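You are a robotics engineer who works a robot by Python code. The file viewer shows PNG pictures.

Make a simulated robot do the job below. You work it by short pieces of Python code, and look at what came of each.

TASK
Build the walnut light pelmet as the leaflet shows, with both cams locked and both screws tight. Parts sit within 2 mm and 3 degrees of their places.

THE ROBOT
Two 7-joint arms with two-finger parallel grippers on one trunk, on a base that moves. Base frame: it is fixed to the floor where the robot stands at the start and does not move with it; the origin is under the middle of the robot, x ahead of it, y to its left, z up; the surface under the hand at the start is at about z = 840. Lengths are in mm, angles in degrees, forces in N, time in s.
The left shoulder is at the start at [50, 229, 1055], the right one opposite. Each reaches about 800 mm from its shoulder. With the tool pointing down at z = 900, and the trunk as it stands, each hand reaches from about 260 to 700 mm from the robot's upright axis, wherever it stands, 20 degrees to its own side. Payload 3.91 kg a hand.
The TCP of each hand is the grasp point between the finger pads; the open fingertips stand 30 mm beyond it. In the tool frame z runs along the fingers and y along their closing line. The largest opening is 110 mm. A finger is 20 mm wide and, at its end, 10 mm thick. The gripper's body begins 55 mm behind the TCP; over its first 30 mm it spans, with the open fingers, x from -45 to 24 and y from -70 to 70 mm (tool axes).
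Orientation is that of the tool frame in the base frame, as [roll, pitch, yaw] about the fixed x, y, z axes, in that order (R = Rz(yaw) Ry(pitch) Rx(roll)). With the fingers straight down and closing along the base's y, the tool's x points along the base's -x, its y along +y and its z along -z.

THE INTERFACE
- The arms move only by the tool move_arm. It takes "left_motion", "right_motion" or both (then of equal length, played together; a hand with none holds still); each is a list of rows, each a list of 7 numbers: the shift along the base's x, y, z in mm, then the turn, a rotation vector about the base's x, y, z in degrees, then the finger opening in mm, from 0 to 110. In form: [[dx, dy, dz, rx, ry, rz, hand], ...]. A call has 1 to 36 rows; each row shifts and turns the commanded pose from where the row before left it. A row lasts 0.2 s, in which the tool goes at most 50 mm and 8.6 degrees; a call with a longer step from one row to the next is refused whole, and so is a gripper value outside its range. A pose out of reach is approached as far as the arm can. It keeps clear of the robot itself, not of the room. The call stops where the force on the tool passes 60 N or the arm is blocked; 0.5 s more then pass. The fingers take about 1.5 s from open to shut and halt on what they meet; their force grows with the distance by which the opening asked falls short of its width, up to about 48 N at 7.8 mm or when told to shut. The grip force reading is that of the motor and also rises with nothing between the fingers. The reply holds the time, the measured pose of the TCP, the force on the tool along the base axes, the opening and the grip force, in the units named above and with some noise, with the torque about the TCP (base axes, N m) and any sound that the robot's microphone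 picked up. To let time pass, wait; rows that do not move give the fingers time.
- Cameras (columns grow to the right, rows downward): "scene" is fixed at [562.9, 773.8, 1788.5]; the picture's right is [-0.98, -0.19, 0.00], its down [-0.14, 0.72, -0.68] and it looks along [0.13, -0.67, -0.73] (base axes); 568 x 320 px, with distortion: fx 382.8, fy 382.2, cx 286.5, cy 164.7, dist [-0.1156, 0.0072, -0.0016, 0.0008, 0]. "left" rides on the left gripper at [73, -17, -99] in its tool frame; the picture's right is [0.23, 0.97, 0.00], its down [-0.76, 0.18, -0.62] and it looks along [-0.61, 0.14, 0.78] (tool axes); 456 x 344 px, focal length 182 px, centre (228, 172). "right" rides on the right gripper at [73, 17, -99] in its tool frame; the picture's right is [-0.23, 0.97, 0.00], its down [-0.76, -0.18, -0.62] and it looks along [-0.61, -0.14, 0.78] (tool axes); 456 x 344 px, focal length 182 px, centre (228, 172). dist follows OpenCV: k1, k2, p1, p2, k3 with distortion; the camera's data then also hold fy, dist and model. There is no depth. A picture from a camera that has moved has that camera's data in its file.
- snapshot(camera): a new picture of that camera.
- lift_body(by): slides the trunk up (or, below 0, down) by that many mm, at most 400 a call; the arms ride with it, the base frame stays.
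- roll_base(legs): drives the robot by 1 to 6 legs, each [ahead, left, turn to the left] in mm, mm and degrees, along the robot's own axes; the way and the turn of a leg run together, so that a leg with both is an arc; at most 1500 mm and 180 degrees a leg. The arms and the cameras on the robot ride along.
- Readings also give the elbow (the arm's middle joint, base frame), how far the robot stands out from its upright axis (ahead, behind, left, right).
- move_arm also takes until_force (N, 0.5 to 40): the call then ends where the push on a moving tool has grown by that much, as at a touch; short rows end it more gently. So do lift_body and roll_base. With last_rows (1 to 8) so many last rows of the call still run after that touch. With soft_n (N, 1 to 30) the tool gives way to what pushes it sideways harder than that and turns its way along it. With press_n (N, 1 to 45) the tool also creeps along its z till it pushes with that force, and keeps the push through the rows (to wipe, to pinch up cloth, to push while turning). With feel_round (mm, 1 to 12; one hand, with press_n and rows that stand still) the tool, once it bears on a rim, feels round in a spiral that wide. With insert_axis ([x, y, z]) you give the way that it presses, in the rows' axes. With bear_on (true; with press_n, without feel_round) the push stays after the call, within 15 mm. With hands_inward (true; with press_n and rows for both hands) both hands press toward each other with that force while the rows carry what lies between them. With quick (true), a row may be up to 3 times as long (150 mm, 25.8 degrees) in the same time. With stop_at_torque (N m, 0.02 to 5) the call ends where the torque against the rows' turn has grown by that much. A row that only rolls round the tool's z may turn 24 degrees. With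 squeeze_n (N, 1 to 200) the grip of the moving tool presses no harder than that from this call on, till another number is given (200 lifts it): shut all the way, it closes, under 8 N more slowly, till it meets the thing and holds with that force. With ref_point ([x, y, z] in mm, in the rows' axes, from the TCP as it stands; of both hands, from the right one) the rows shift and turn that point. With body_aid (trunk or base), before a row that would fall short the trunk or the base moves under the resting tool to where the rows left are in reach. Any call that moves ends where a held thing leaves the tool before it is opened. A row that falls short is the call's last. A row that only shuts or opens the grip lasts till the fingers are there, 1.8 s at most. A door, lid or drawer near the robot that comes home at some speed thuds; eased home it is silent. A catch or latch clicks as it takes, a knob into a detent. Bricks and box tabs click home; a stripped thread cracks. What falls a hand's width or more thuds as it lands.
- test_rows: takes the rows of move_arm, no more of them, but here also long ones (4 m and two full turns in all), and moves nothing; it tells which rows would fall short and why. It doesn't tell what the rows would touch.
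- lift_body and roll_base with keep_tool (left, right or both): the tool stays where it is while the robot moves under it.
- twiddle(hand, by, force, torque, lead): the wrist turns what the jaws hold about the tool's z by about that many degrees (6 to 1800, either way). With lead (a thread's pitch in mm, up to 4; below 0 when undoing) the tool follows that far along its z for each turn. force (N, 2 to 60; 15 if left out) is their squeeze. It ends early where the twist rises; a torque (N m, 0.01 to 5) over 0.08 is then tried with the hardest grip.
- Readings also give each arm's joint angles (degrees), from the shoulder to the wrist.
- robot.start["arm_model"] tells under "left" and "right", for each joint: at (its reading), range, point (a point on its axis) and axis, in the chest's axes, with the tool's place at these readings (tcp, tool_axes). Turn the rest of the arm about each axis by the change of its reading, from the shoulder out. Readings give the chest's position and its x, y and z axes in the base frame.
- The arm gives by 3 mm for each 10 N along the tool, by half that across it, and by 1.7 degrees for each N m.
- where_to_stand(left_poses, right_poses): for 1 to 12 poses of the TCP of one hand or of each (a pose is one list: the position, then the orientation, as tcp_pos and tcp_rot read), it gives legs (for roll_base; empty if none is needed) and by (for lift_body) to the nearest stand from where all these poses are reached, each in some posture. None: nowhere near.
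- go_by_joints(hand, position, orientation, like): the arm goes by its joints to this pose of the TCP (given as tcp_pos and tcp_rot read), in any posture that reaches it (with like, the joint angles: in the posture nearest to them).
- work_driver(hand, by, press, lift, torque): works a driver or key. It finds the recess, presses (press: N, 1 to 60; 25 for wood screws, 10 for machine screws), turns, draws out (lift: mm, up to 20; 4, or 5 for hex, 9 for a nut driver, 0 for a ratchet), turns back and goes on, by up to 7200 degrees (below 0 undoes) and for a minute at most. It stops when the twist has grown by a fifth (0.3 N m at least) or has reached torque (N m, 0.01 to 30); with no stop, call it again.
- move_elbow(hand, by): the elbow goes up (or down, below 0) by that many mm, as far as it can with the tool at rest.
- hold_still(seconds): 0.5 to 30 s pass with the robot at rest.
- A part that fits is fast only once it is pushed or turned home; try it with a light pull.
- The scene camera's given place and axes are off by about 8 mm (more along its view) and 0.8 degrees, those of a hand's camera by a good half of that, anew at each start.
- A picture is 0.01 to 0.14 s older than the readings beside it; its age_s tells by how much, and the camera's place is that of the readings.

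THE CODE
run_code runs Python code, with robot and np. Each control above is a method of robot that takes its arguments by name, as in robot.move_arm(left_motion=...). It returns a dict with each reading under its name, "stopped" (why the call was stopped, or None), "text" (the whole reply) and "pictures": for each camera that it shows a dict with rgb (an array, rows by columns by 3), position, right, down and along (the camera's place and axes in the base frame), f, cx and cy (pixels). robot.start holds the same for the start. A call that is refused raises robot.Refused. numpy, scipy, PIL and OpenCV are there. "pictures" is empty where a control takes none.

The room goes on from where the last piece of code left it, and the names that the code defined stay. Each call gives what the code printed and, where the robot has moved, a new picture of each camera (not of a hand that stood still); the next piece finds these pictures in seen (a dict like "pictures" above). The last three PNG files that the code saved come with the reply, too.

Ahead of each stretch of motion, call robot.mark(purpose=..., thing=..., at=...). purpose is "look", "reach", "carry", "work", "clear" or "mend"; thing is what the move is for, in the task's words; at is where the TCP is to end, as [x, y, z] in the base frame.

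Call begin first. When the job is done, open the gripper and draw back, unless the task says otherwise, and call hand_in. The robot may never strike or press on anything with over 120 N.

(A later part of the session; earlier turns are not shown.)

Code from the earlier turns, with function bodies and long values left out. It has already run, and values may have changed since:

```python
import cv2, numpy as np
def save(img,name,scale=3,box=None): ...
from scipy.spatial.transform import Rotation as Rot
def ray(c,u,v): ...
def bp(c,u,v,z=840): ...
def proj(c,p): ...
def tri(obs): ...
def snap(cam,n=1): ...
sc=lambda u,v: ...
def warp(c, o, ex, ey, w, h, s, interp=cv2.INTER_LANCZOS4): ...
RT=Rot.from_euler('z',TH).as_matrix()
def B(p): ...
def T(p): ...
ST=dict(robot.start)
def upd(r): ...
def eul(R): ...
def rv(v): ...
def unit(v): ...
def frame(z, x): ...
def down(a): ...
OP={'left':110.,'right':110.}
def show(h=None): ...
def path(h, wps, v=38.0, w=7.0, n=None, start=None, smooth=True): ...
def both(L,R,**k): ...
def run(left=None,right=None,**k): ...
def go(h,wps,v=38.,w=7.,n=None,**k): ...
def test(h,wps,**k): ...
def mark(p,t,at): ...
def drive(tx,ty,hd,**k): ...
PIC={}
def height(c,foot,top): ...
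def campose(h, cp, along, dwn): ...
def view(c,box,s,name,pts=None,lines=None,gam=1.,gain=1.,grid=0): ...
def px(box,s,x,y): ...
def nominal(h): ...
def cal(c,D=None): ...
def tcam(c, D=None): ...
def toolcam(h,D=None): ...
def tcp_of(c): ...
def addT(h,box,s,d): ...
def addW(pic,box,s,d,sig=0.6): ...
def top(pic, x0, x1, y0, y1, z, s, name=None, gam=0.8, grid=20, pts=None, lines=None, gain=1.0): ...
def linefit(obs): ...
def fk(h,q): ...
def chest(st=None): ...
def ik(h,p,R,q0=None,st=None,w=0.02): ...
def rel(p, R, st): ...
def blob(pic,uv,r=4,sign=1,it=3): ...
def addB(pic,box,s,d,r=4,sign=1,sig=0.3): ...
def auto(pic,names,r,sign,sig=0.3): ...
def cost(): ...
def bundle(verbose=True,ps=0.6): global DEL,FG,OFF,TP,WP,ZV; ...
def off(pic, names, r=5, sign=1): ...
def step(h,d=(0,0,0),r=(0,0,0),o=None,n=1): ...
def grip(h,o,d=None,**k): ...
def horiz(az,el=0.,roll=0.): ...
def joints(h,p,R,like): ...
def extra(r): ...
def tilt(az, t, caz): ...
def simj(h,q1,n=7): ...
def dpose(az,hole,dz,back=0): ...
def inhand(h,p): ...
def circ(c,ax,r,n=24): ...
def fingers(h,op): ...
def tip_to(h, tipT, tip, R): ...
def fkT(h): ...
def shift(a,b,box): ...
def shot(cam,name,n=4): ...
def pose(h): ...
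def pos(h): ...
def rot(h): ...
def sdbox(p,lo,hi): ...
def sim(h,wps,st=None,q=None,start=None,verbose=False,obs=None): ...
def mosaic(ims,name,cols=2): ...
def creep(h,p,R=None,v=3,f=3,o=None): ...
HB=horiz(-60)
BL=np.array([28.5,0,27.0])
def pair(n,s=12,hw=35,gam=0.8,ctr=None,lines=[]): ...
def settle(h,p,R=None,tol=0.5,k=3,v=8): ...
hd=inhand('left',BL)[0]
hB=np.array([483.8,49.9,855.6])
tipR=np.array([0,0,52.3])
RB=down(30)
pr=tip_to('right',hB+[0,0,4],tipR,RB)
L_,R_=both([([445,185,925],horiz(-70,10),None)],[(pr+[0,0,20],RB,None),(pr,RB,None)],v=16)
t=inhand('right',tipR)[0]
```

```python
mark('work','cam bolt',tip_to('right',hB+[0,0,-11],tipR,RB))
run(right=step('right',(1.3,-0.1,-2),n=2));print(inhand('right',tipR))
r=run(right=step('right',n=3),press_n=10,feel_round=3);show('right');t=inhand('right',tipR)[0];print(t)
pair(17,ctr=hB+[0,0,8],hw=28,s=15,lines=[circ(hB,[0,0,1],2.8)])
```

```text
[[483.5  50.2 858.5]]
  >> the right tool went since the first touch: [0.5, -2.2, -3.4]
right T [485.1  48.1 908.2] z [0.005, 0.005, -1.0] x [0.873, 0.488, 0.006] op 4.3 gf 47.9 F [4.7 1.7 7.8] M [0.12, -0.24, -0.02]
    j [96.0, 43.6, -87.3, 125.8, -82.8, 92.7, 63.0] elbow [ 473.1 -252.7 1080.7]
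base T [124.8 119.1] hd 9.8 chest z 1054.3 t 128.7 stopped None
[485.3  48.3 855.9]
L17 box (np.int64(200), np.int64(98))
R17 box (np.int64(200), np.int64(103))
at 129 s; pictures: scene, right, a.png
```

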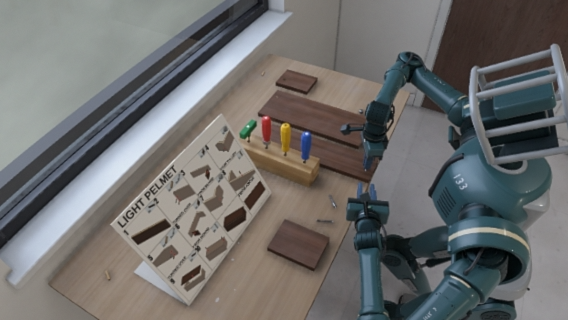

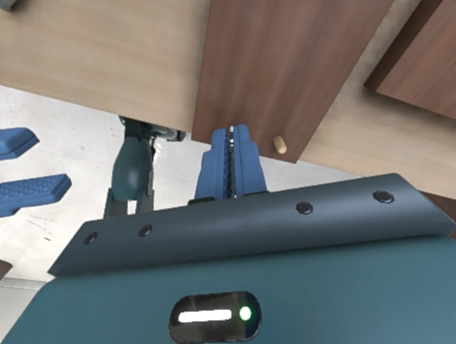

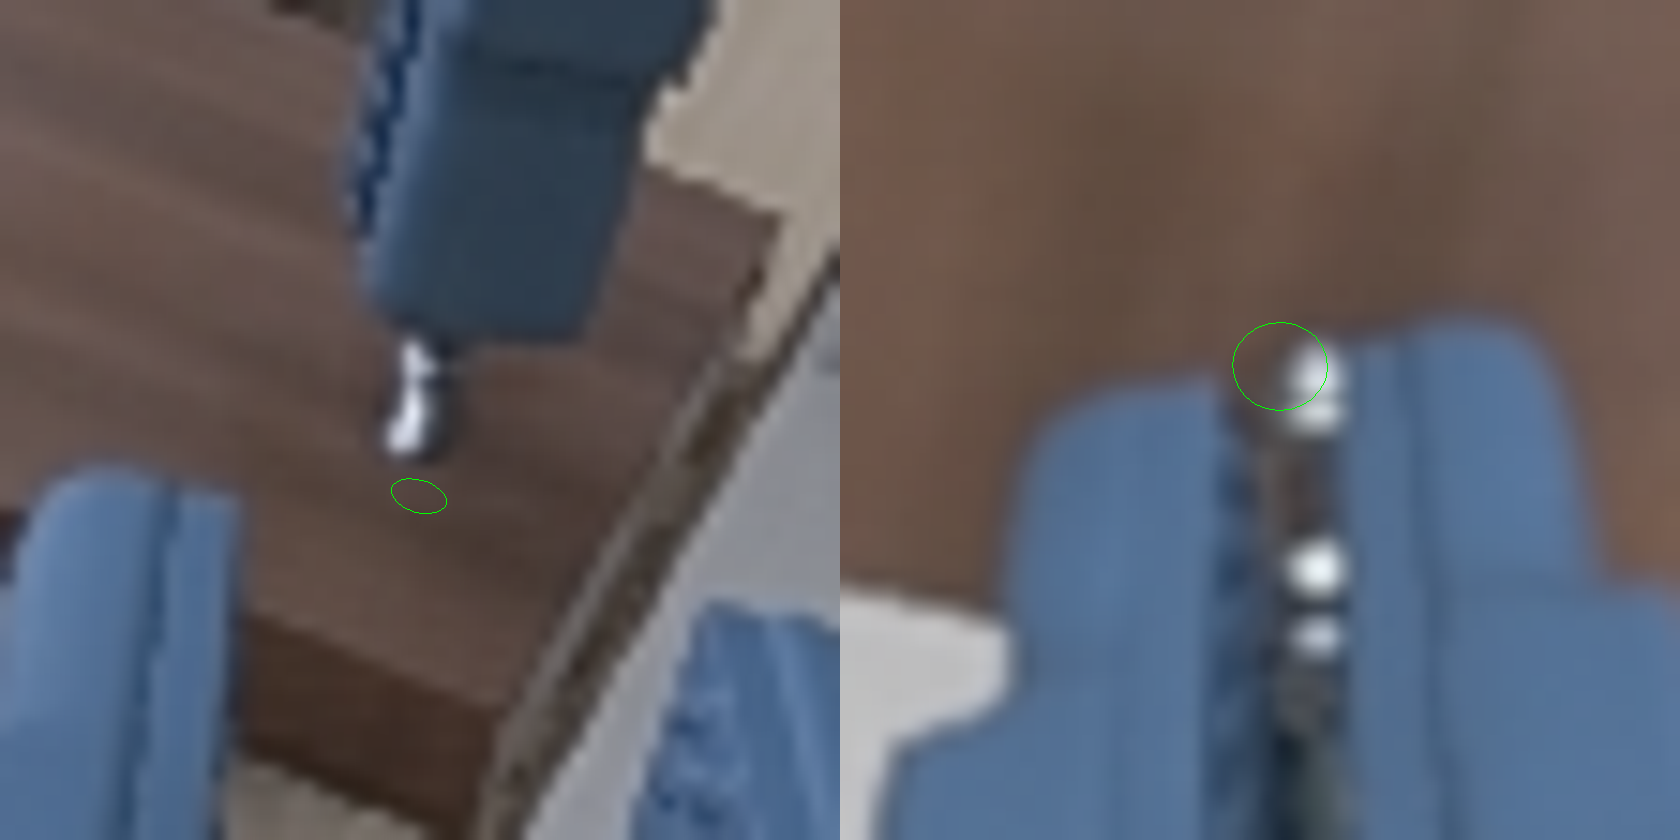

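```python
def roll(h,deg,per=20):
    n=int(np.ceil(abs(deg)/per));z=rot(h)[:,2]
    return [[0,0,0]+[float(a) for a in z*deg/n]+[OP[h]] for i in range(n)]
run(right=step('right',(0.7,0.3,0)));show('right')
r=run(right=roll('right',-220),press_n=4);show('right');print(inhand('right',tipR))
r=run(right=roll('right',315,15),press_n=14,stop_at_torque=0.25);show('right');print(inhand('right',tipR))
pair(18,ctr=hB+[0,0,8],hw=28,s=15,lines=[circ(hB,[0,0,1],2.8)])
```

```text
right T [484.2  48.  907.9] z [0.008, 0.006, -1.0] x [0.865, 0.502, 0.01] op 4.3 gf 48.0 F [2.8 1.9 6.7] M [0.07, -0.14, 0.0]
    j [96.0, 43.6, -87.3, 125.9, -83.0, 92.7, 62.2] elbow [ 473.1 -252.7 1080.7]
base T [124.7 119.1] hd 9.8 chest z 1054.2 t 129.1 stopped None
right T [483.6  46.1 908. ] z [0.014, 0.008, -1.0] x [-0.34, -0.94, -0.012] op 4.3 gf 47.4 F [ 0.5 -2.4  2.7] M [-0.1, -0.08, -0.03]
    j [86.8, 43.0, -77.2, 126.3, -86.3, 99.5, -157.1] elbow [ 476.7 -250.4 1046.7]
base T [124.8 119.1] hd 9.8 chest z 1054.2 t 131.8 stopped None
[[484.3  46.6 855.7]]
right T [483.9  48.  901.9] z [0.013, 0.017, -1.0] x [0.429, -0.903, -0.01] op 4.3 gf 48.3 F [ 0.2  2.7 11.8] M [0.06, -0.02, 0.08]
    j [84.9, 43.0, -76.4, 126.4, -87.7, 99.3, 157.3] elbow [ 477.1 -248.6 1035.5]
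base T [124.7 119.1] hd 9.8 chest z 1054.2 t 136.4 stopped None
[[484.6  48.9 849.6]]
L18 box (np.int64(200), np.int64(98))
R18 box (np.int64(203), np.int64(106))
at 136 s; pictures: scene, right, a.png
```

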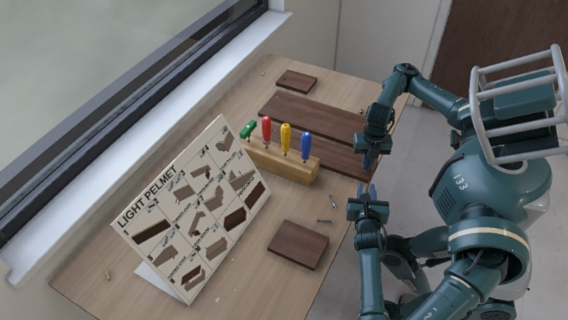

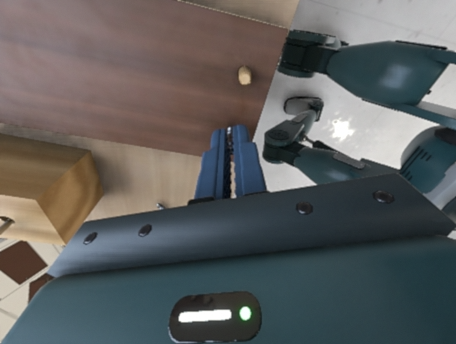

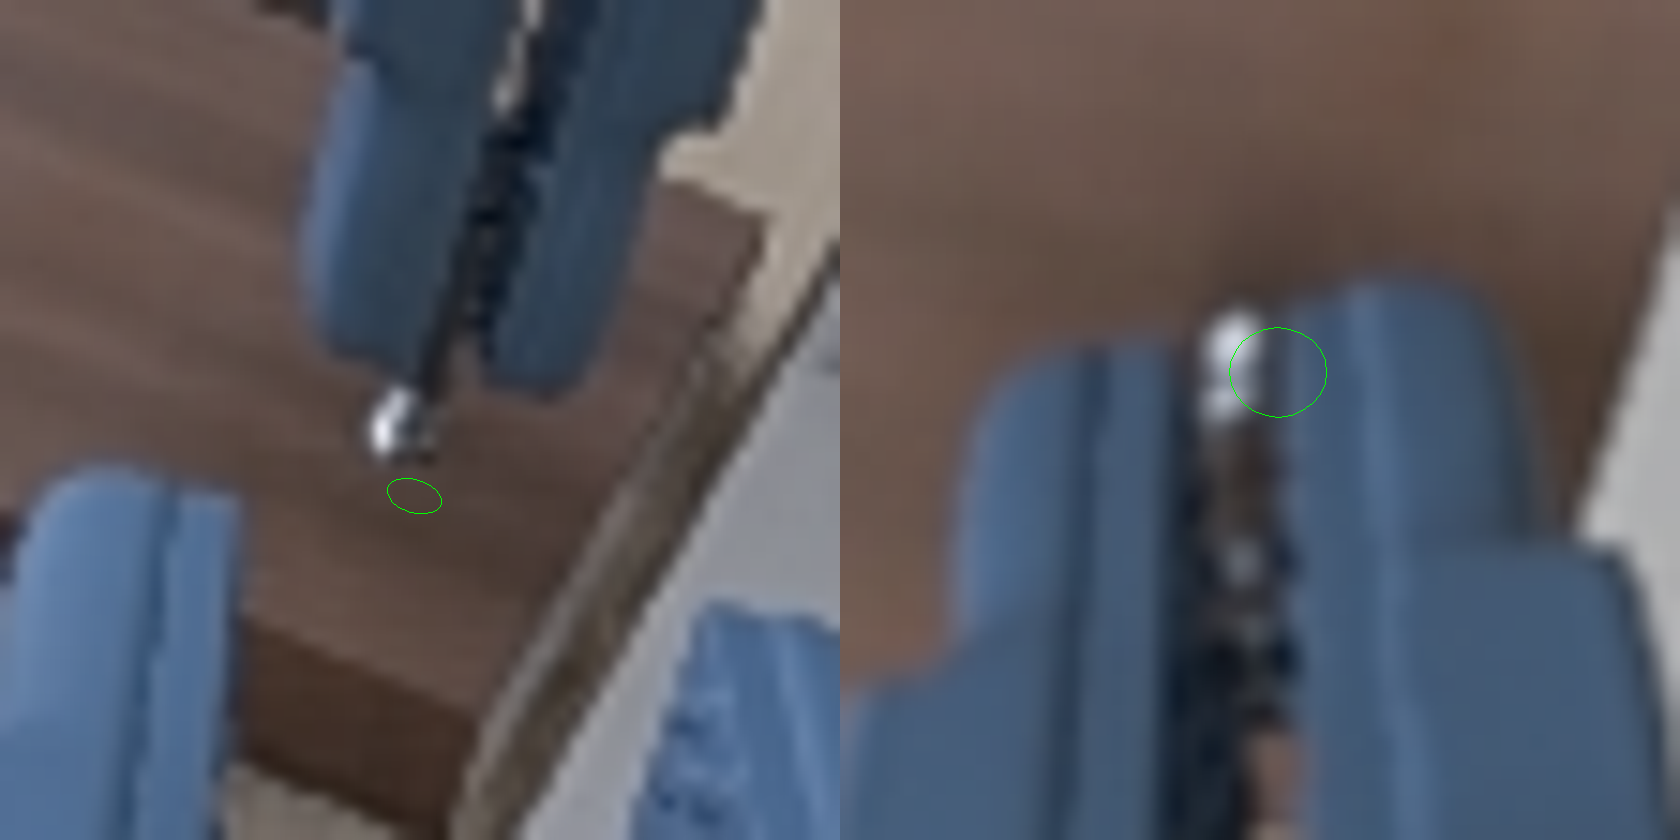

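```python
run(right=step('right',(0,0,4.5),n=2)+step('right',n=3));show('right');print(inhand('right',tipR))
pair(19,ctr=hB+[0,0,8],hw=28,s=15,lines=[circ(hB,[0,0,1],2.8)])
```

```text
right T [483.5  47.2 901.9] z [0.011, 0.012, -1.0] x [0.43, -0.903, -0.006] op 4.3 gf 47.5 F [1.7 2.3 1.9] M [0.03, -0.1, 0.08]
    j [85.0, 43.0, -76.5, 126.5, -87.6, 99.6, 157.5] elbow [ 477.1 -248.6 1035.5]
base T [124.8 119.1] hd 9.8 chest z 1054.2 t 137.5 stopped None
[[484.1  47.9 849.6]]
L19 box (np.int64(200), np.int64(98))
R19 box (np.int64(202), np.int64(107))
at 138 s; pictures: scene, a.png
```

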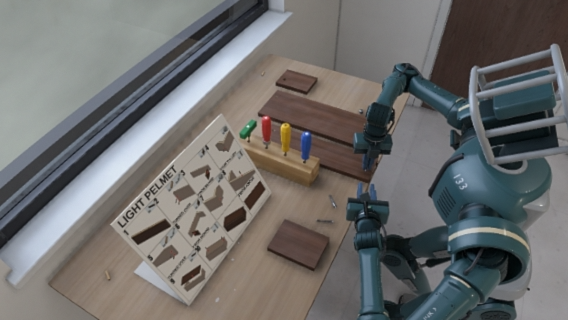

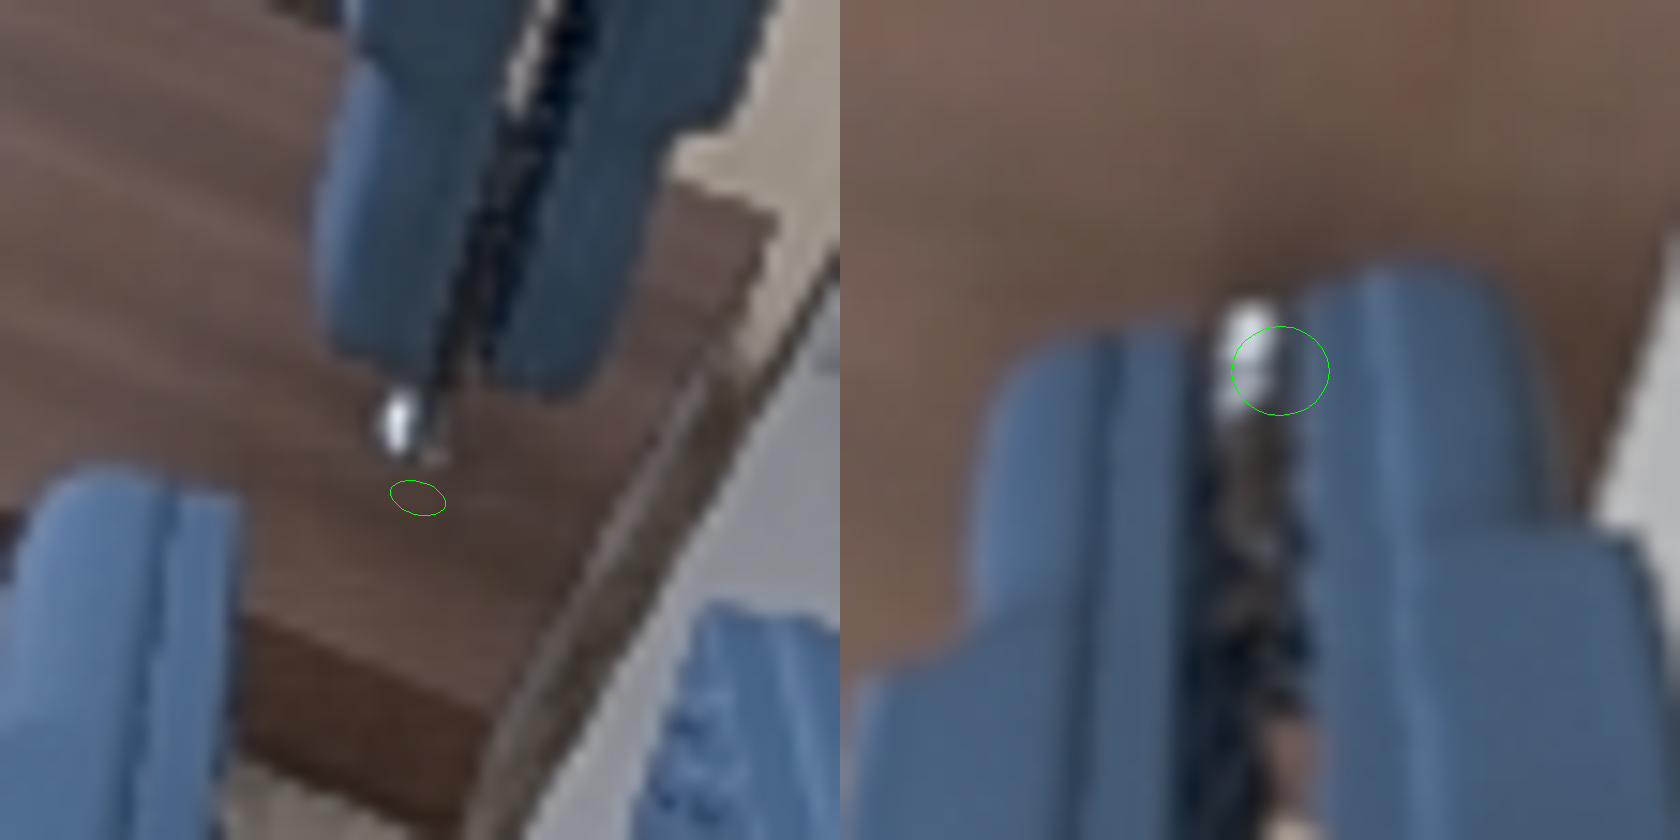

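```python
run(right=step('right',(0.3,0.3,2.5),n=1)+step('right',n=3));show('right');print(inhand('right',tipR))
```

```text
right T [483.9  46.9 902.9] z [0.006, 0.012, -1.0] x [0.427, -0.904, -0.009] op 4.3 gf 48.1 F [-0.1 -0.4 -0.1] M [-0.01, 0.01, 0.06]
    j [85.1, 42.9, -76.3, 126.3, -87.1, 99.8, 157.5] elbow [ 476.3 -253.7 1037.9]
base T [124.7 119.1] hd 9.8 chest z 1054.2 t 138.4 stopped None
[[484.2  47.6 850.6]]
at 138 s; pictures: scene
```

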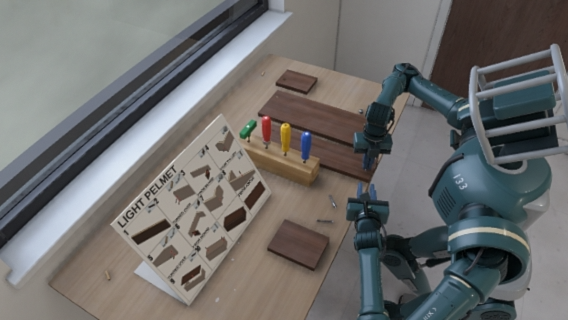

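```python
r=upd(robot.twiddle(hand='right',by=1080,force=40,torque=0.3,lead=2.5));extra(r);OP['right']=ST['right_opening'];show('right')
pair(20,ctr=hB+[0,0,8],hw=28,s=15,lines=[circ(hB,[0,0,1],2.8)])
```

```text
>> fingers rolled: 182.0
  >> strokes: 4
  >> stopped: it turns too hard, or the strokes slip, at about 0.09 N m
right T [484.6  48.9 903.5] z [0.009, 0.011, -1.0] x [-0.143, 0.99, 0.009] op 11.7 gf 0.1 F [-0.6  0.6  0.4] M [0.05, 0.02, 0.0]
    j [77.8, 41.1, -68.2, 126.2, -90.0, 105.8, -5.1] elbow [ 478.2 -241.5 1008.3]
base T [124.7 119.1] hd 9.8 chest z 1054.2 t 168.3 stopped it turns too hard, or the strokes slip, at about 0.09 N m
L20 box (np.int64(200), np.int64(98))
R20 box (np.int64(201), np.int64(103))
at 168 s; pictures: scene, right, a.png
```

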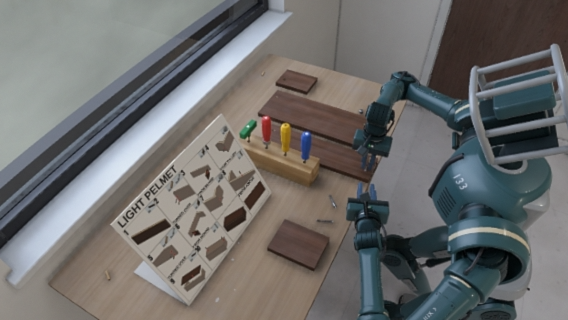

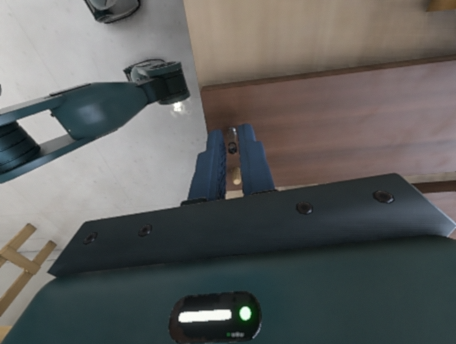

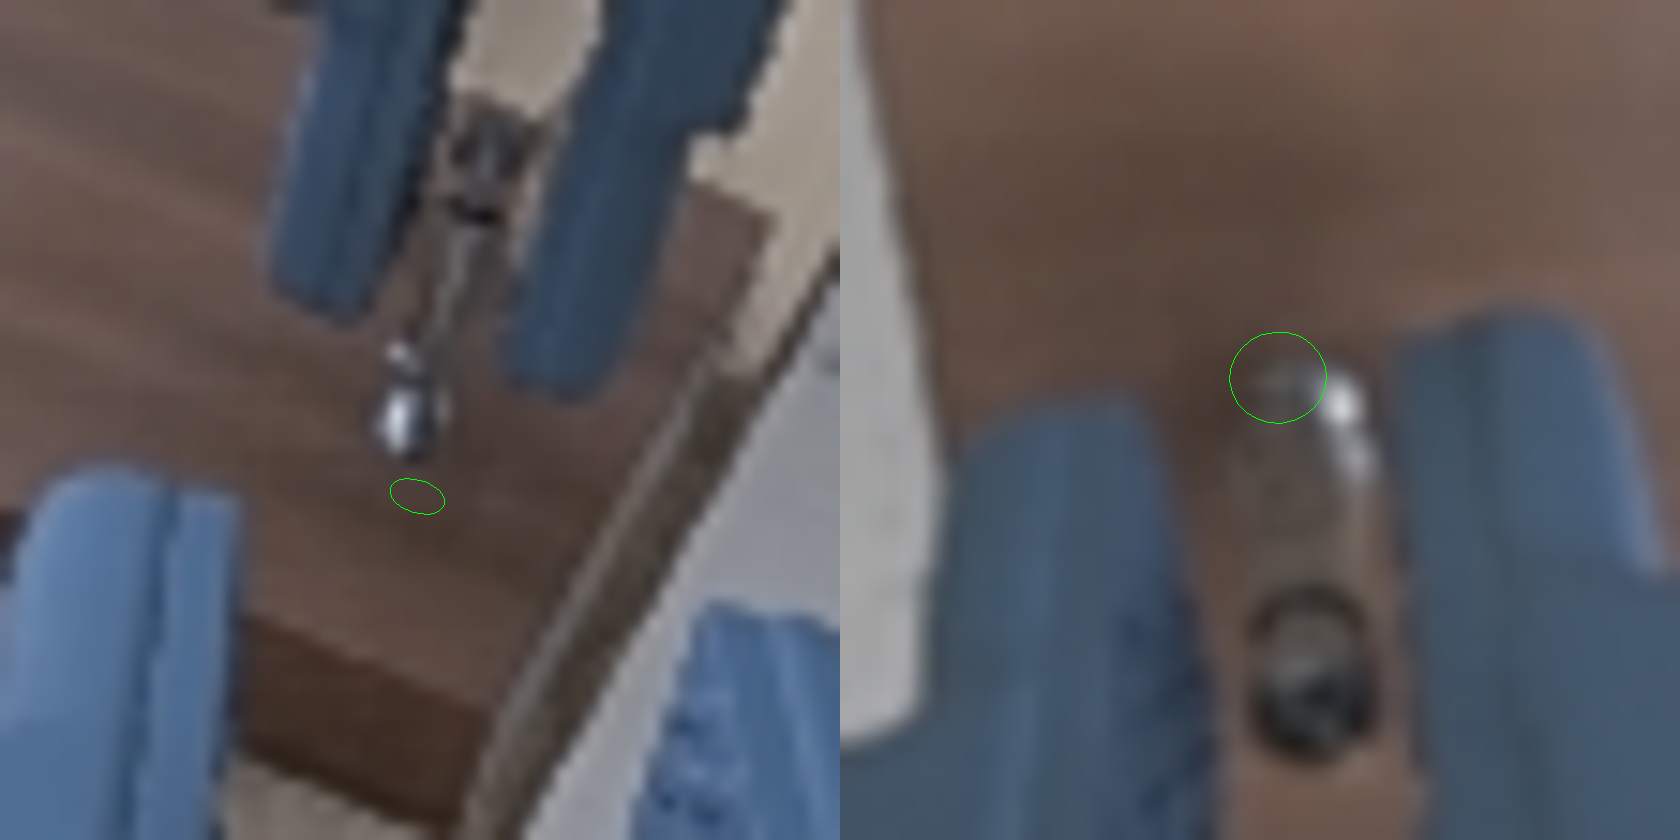

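```python
mark('reach','cross-head screwdriver',[724,147,995])
run(right=step('right',(0,0,30),o=30,n=2))
upd(robot.lift_body(by=100));show()
shot('right','R21')
RD_=down(0)
wp=[([560,70,1085],down(60),50),([715,147,1095],RD_,50)]
sim('right',wp+[([724,147,995],None,None)]);test('right',wp+[([724,147,995],None,None),([724,147,1100],None,None)])
```

```text
left T [ 445.1  184.3 1022.7] z [0.333, -0.926, -0.176] x [0.061, -0.165, 0.984] op 23.6 gf 0.1 F [-0.4  0.7 -0.8] M [0.04, -0.06, -0.03]
    j [68.6, 58.3, -89.5, 135.5, -91.9, 6.2, -18.8] elbow [ 255.2  632.6 1084.7]
right T [ 483.7   47.9 1033.4] z [0.01, 0.011, -1.0] x [-0.142, 0.99, 0.01] op 30.6 gf 0.0 F [-0.9 -1.2  0. ] M [-0.01, -0.0, -0.01]
    j [88.2, 42.0, -73.0, 125.2, -82.4, 103.0, -4.6] elbow [ 481.6 -246.6 1149.2]
base T [124.8 119.1] hd 9.8 chest z 1151.4 t 171.0 stopped None
right end q [ 90.9   9.2 -84.   51.1 -93.2  95.3  51.6] el [ 522.7  -74.9 1158.2] err 0 near: {'wrist-drivers': (22, 13), 'hand-drivers': (12, 13)}
every row is in reach
at 171 s; pictures: scene, right, left
```

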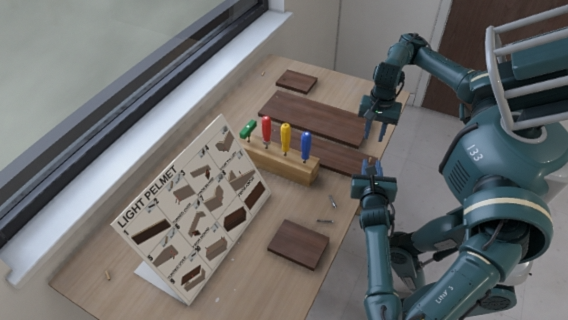

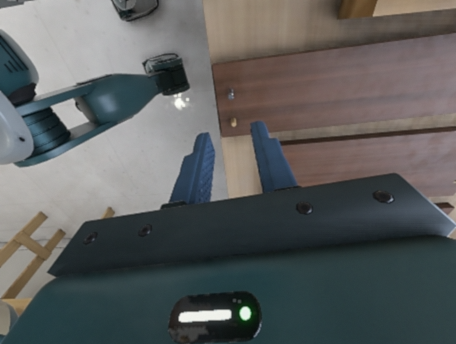

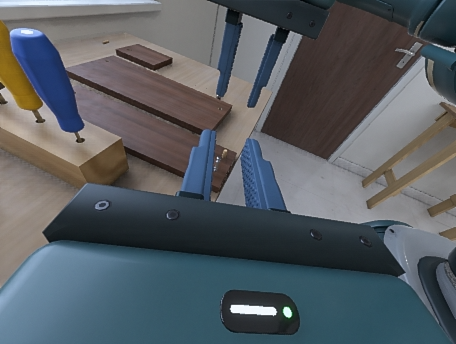

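```python
go('right',[([560,70,1090],down(60),50),([724,147,1090],RD_,50)],v=32);show('right')
shot('right','R22');shot('left','L22')
a=top('R22',690,820,110,185,1035,8,None,grid=10)
b=view(PIC['L22'],(0,0,130,170),6,None)
mosaic([a,b],'a.png')
```

```text
right T [ 722.6  146.3 1090.2] z [-0.004, -0.001, -1.0] x [1.0, 0.003, -0.004] op 50.3 gf 0.1 F [-0.5 -0.2 -0.3] M [-0.01, 0.04, -0.03]
    j [101.9, 5.6, -87.0, 42.3, -84.8, 101.7, 47.1] elbow [ 510.9  -53.  1220.6]
base T [124.7 119.1] hd 9.8 chest z 1153.6 t 174.7 stopped None
at 175 s; pictures: scene, right, a.png
```

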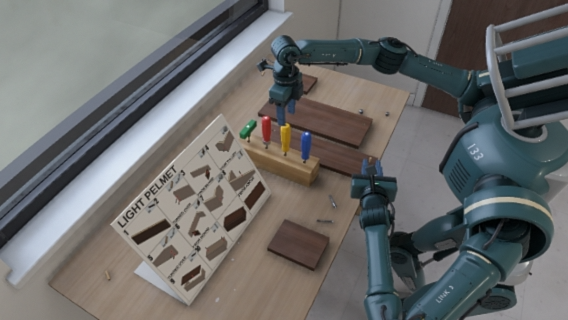

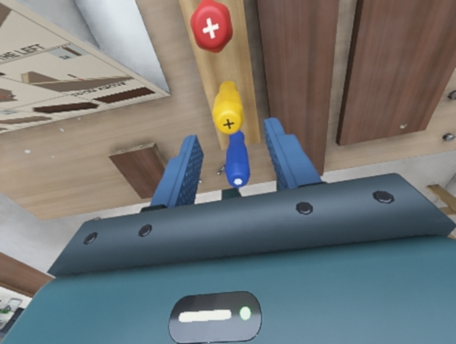

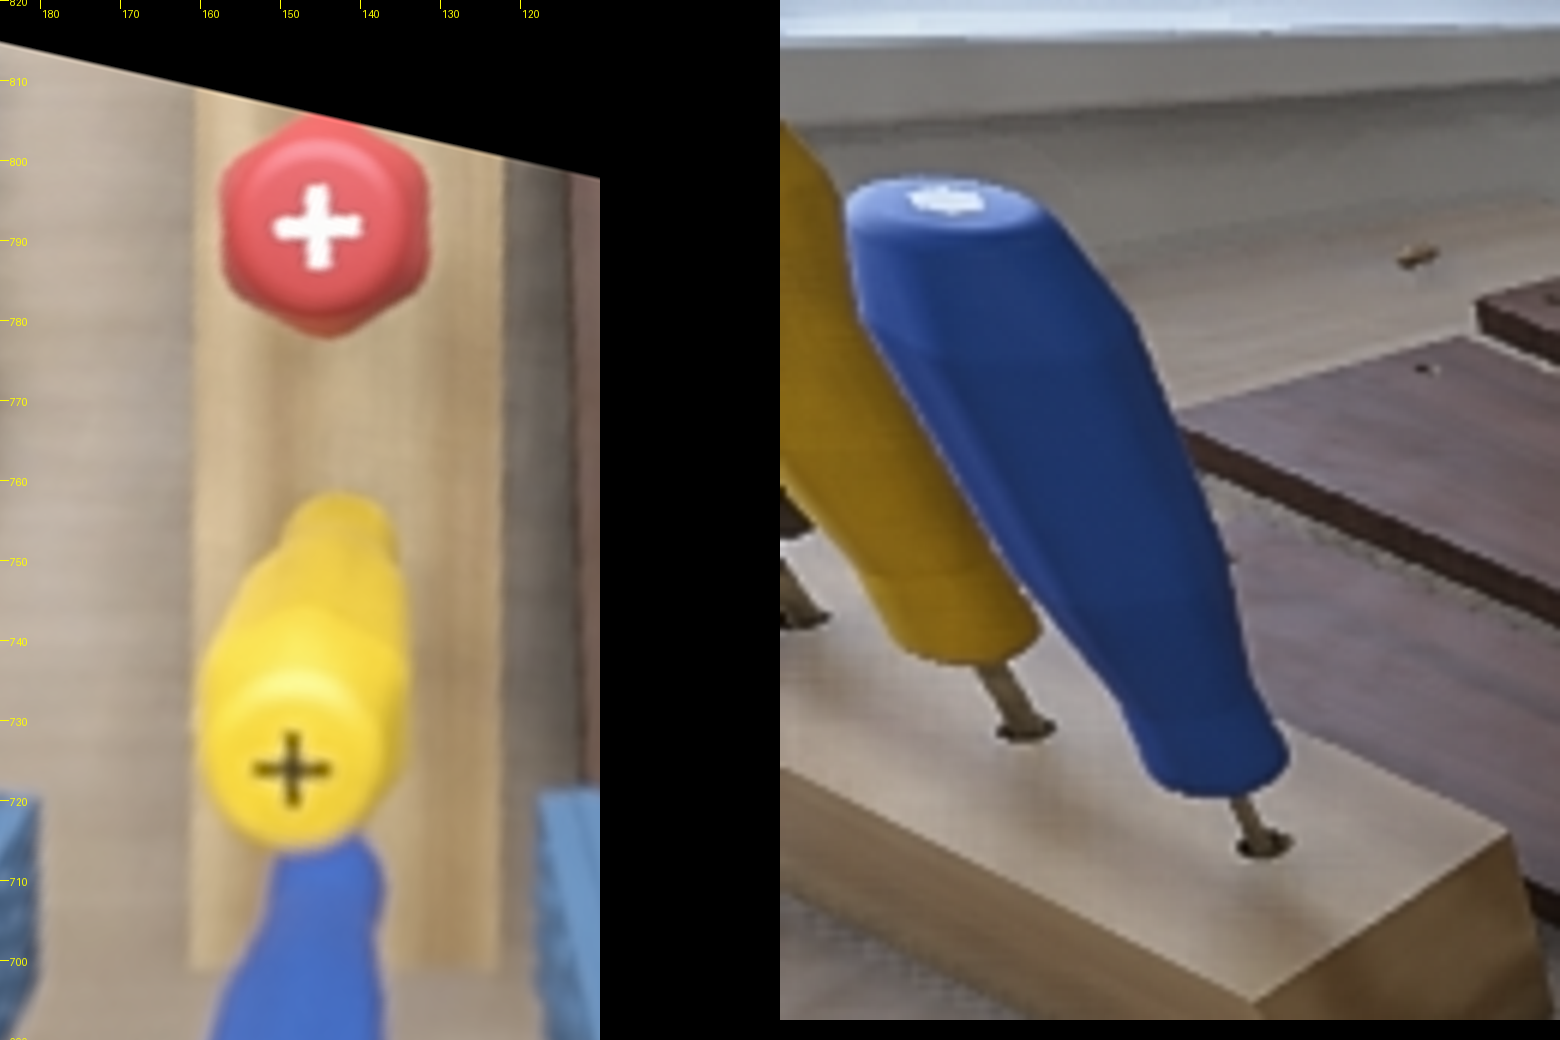

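```python
RY=frame([0.010,0,-1],[1,0,0])
go('right',[([724,148.2,1060],RY,46),([724.5,148.2,996],RY,40)],v=20);print(T(pos('right')))
settle('right',np.array([724.5,148.2,995.5]),RY,tol=0.9,k=2)
grip('right',0);show('right');YP=T(pos('right'));YR=rot('right')
shot('right','R23')
mark('carry','cross-head screwdriver',[484,48,1050])
go('right',[(YP+[-1,0,100],None,None)],v=20);show('right')
shot('right','R24');shot('left','L24');shot('scene','S24')
c=tcam('L24');ax=inhand('right',[[0,0,z] for z in range(60,181,20)])
a=view(PIC['L24'],(0,0,130,170),6,None,pts=proj(c,ax))
b=view(PIC['R24'],(180,40,280,170),8,None,pts=proj(tcam('R24'),ax))
mosaic([a,b],'a.png')
```

```text
[725.  148.9 993.5]
settled 1 [-1.  -1.   1.3]
right T [723.8 147.9 997.1] z [0.01, 0.008, -1.0] x [1.0, -0.005, 0.01] op 26.8 gf 48.2 F [-0.3 -0.7 -0.4] M [-0.03, -0.02, 0.02]
    j [93.3, 9.0, -89.7, 49.9, -88.2, 92.1, 50.9] elbow [ 518.7  -74.7 1173.7]
base T [124.7 119.1] hd 9.8 chest z 1153.6 t 178.0 stopped None
right T [ 723.1  148.1 1097. ] z [0.009, 0.007, -1.0] x [1.0, -0.004, 0.009] op 26.7 gf 47.8 F [ 0.   0.  -0.9] M [-0.01, -0.05, 0.0]
    j [102.4, 5.7, -86.7, 42.7, -85.0, 101.5, 47.7] elbow [ 509.6  -55.9 1223. ]
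base T [124.7 119.1] hd 9.8 chest z 1153.6 t 179.8 stopped None
at 180 s; pictures: scene, right, a.png
```

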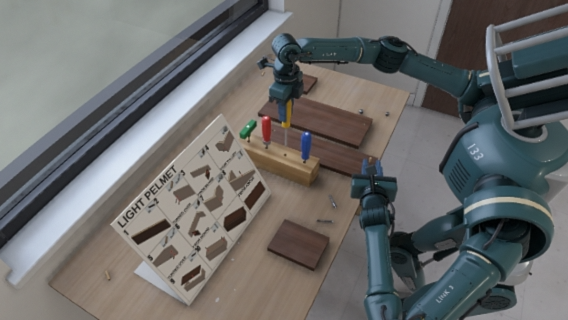

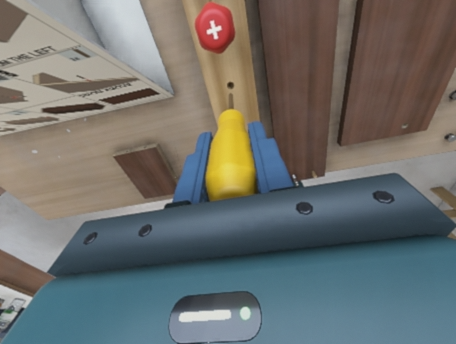

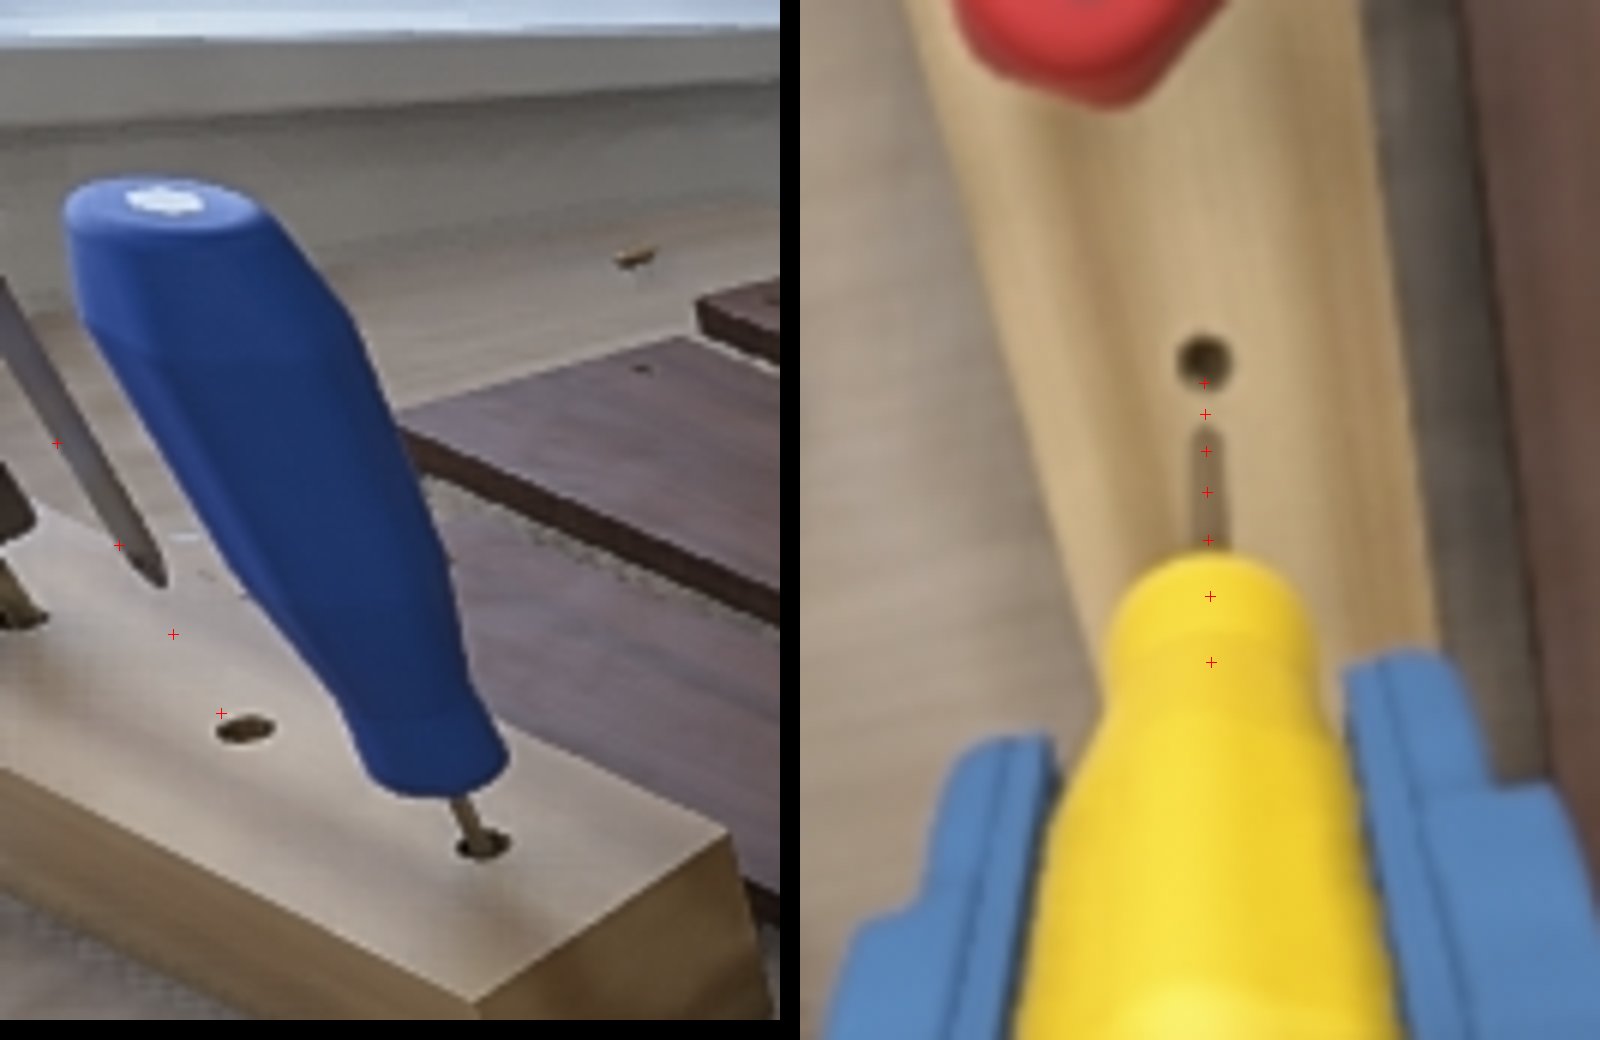

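```python
DT=np.array([0.5,0,152.]);bh=np.array([484.5,48.5,889.5])
RW=down(20)
p=tip_to('right',bh+[0,0,9],DT,RW)
wp=[([690,70,1097],RY,None),([520,48,1085],RW,None),(p,RW,None)]
sim('right',wp)
go('right',wp,v=26);show('right')
t=inhand('right',DT)[0];print(t)
pair(25,ctr=bh,hw=28,s=15,lines=[circ(bh,[0,0,1],3.2),inhand('right',[DT,DT-[0,0,20]])])
```

```text
right end q [ 99.5  42.4 -82.2 124.4 -76.1  97.6  73.2] el [ 481.1 -249.1 1196.1] err 0 near: {}
right T [ 482.5   47.3 1051. ] z [0.001, -0.003, -1.0] x [0.94, 0.342, 0.0] op 26.7 gf 47.7 F [ 0.8 -0.1 -0.8] M [-0.01, 0.01, 0.05]
    j [100.0, 42.8, -82.8, 124.0, -76.0, 97.6, 72.3] elbow [ 475.8 -249.7 1196.8]
base T [124.7 119.1] hd 9.8 chest z 1152.3 t 183.0 stopped None
[483.2  47.  899. ]
L25 box (np.int64(190), np.int64(132))
R25 box (np.int64(201), np.int64(61))
at 183 s; pictures: scene, right, a.png
```

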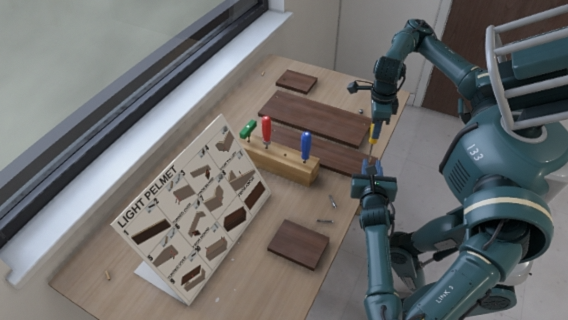

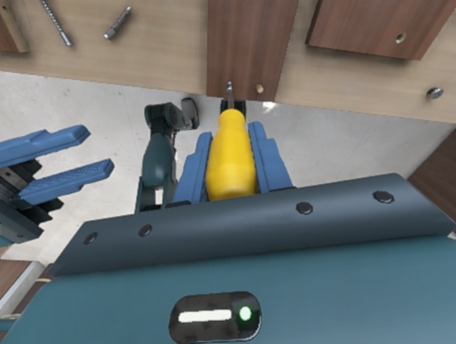

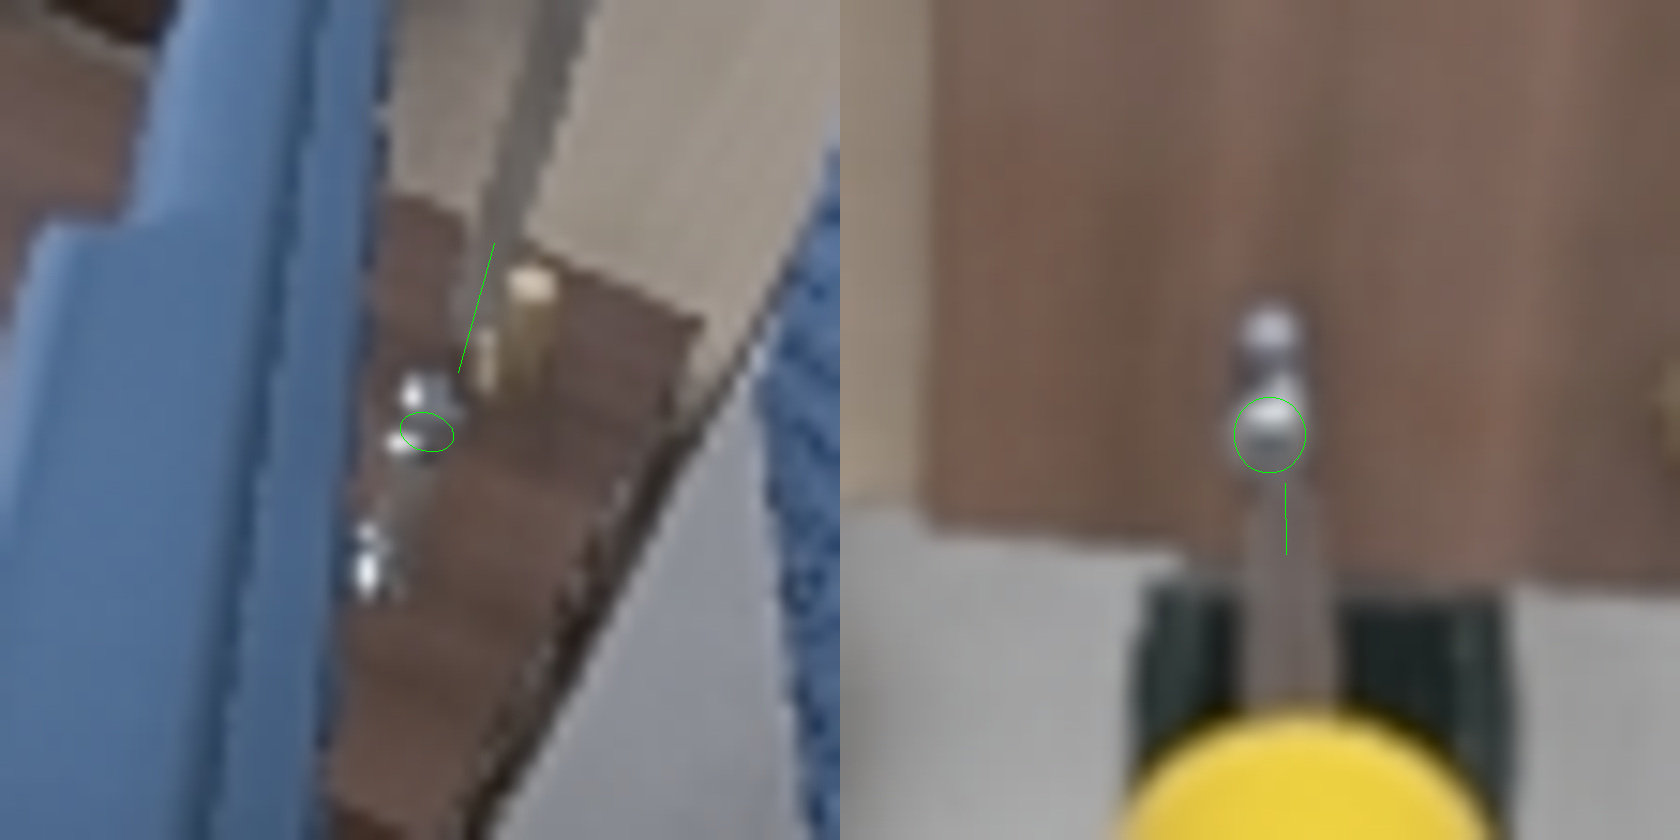

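```python
mark('work','cam bolt',p+[0,0,-18])
run(right=step('right',(1.9,1.4,-2.5),n=2));print(inhand('right',DT))
r=upd(robot.work_driver(hand='right',by=1440,press=22,lift=4,torque=0.8));extra(r);show('right');print(inhand('right',DT))
pair(26,ctr=bh-[0,0,12],hw=28,s=15,lines=[circ(hB,[0,0,1],3.7),circ(hB+[0,0,27.5],[0,0,1],3.2)])
```

```text
[[485.2  48.4 895.6]]
  >> turned: 725.0
right T [ 484.1   45.4 1041.9] z [-0.005, -0.003, -1.0] x [0.709, -0.705, -0.001] op 26.7 gf 48.0 F [ 0.5 -0.1 -1. ] M [0.03, 0.03, 0.03]
    j [95.2, 42.9, -80.2, 124.3, -79.0, 99.0, 137.2] elbow [ 477.  -247.1 1181.9]
base T [124.7 119.1] hd 9.8 chest z 1156.3 t 237.0 stopped None
[[483.7  44.5 889.9]]
L26 box (np.int64(188), np.int64(137))
R26 box (np.int64(199), np.int64(64))
at 237 s; pictures: scene, right, a.png
```

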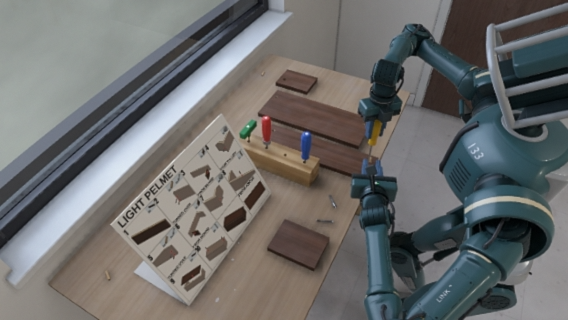

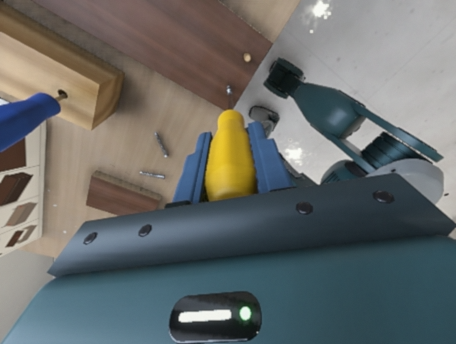

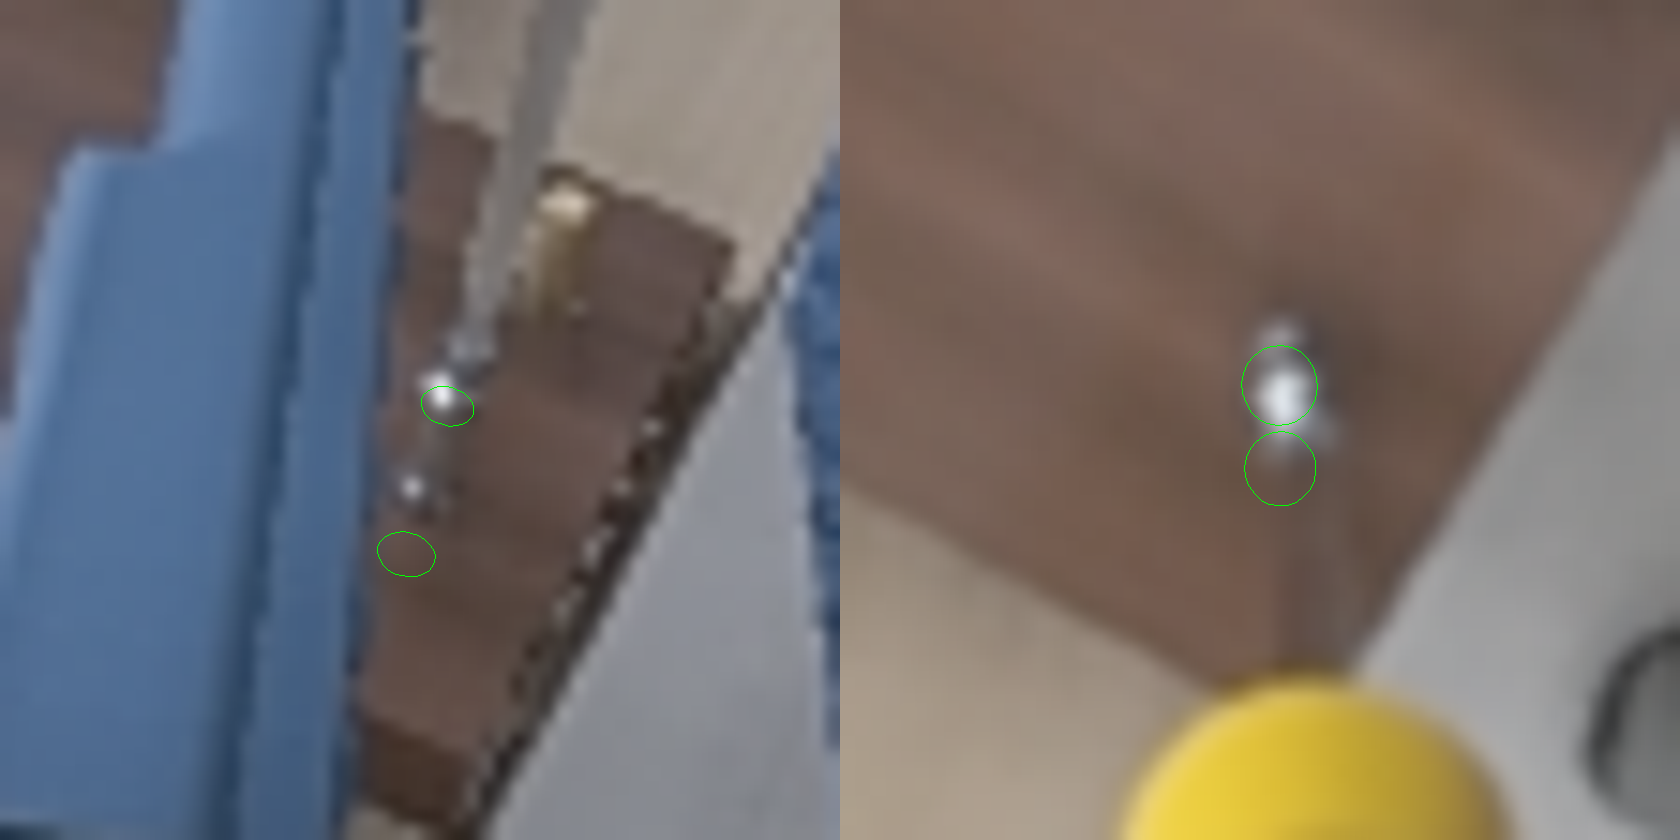

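```python
r=upd(robot.work_driver(hand='right',by=720,press=22,lift=4,torque=0.8));extra(r);show('right');print(inhand('right',DT))
pair(27,ctr=bh-[0,0,12],hw=28,s=15,lines=[circ(hB,[0,0,1],3.7),circ(hB+[0,0,27.5],[0,0,1],3.2)])
```

```text
>> turned: 552.0
  >> stopped: the bit climbs out: the screw is home, or wants a harder push
right T [ 483.8   43.6 1022.5] z [0.004, 0.002, -1.0] x [0.673, 0.739, 0.004] op 26.9 gf 48.3 F [ 0.3 -0.6  0.2] M [0.01, 0.0, 0.09]
    j [90.4, 43.8, -79.6, 126.1, -83.5, 98.3, 45.0] elbow [ 474.4 -254.5 1164.3]
base T [124.7 119.1] hd 9.8 chest z 1160.4 t 270.5 stopped the bit climbs out: the screw is home, or wants a harder push
[[484.7  44.2 870.5]]
L27 box (np.int64(188), np.int64(136))
R27 box (np.int64(199), np.int64(64))
at 271 s; pictures: scene, right, a.png
```

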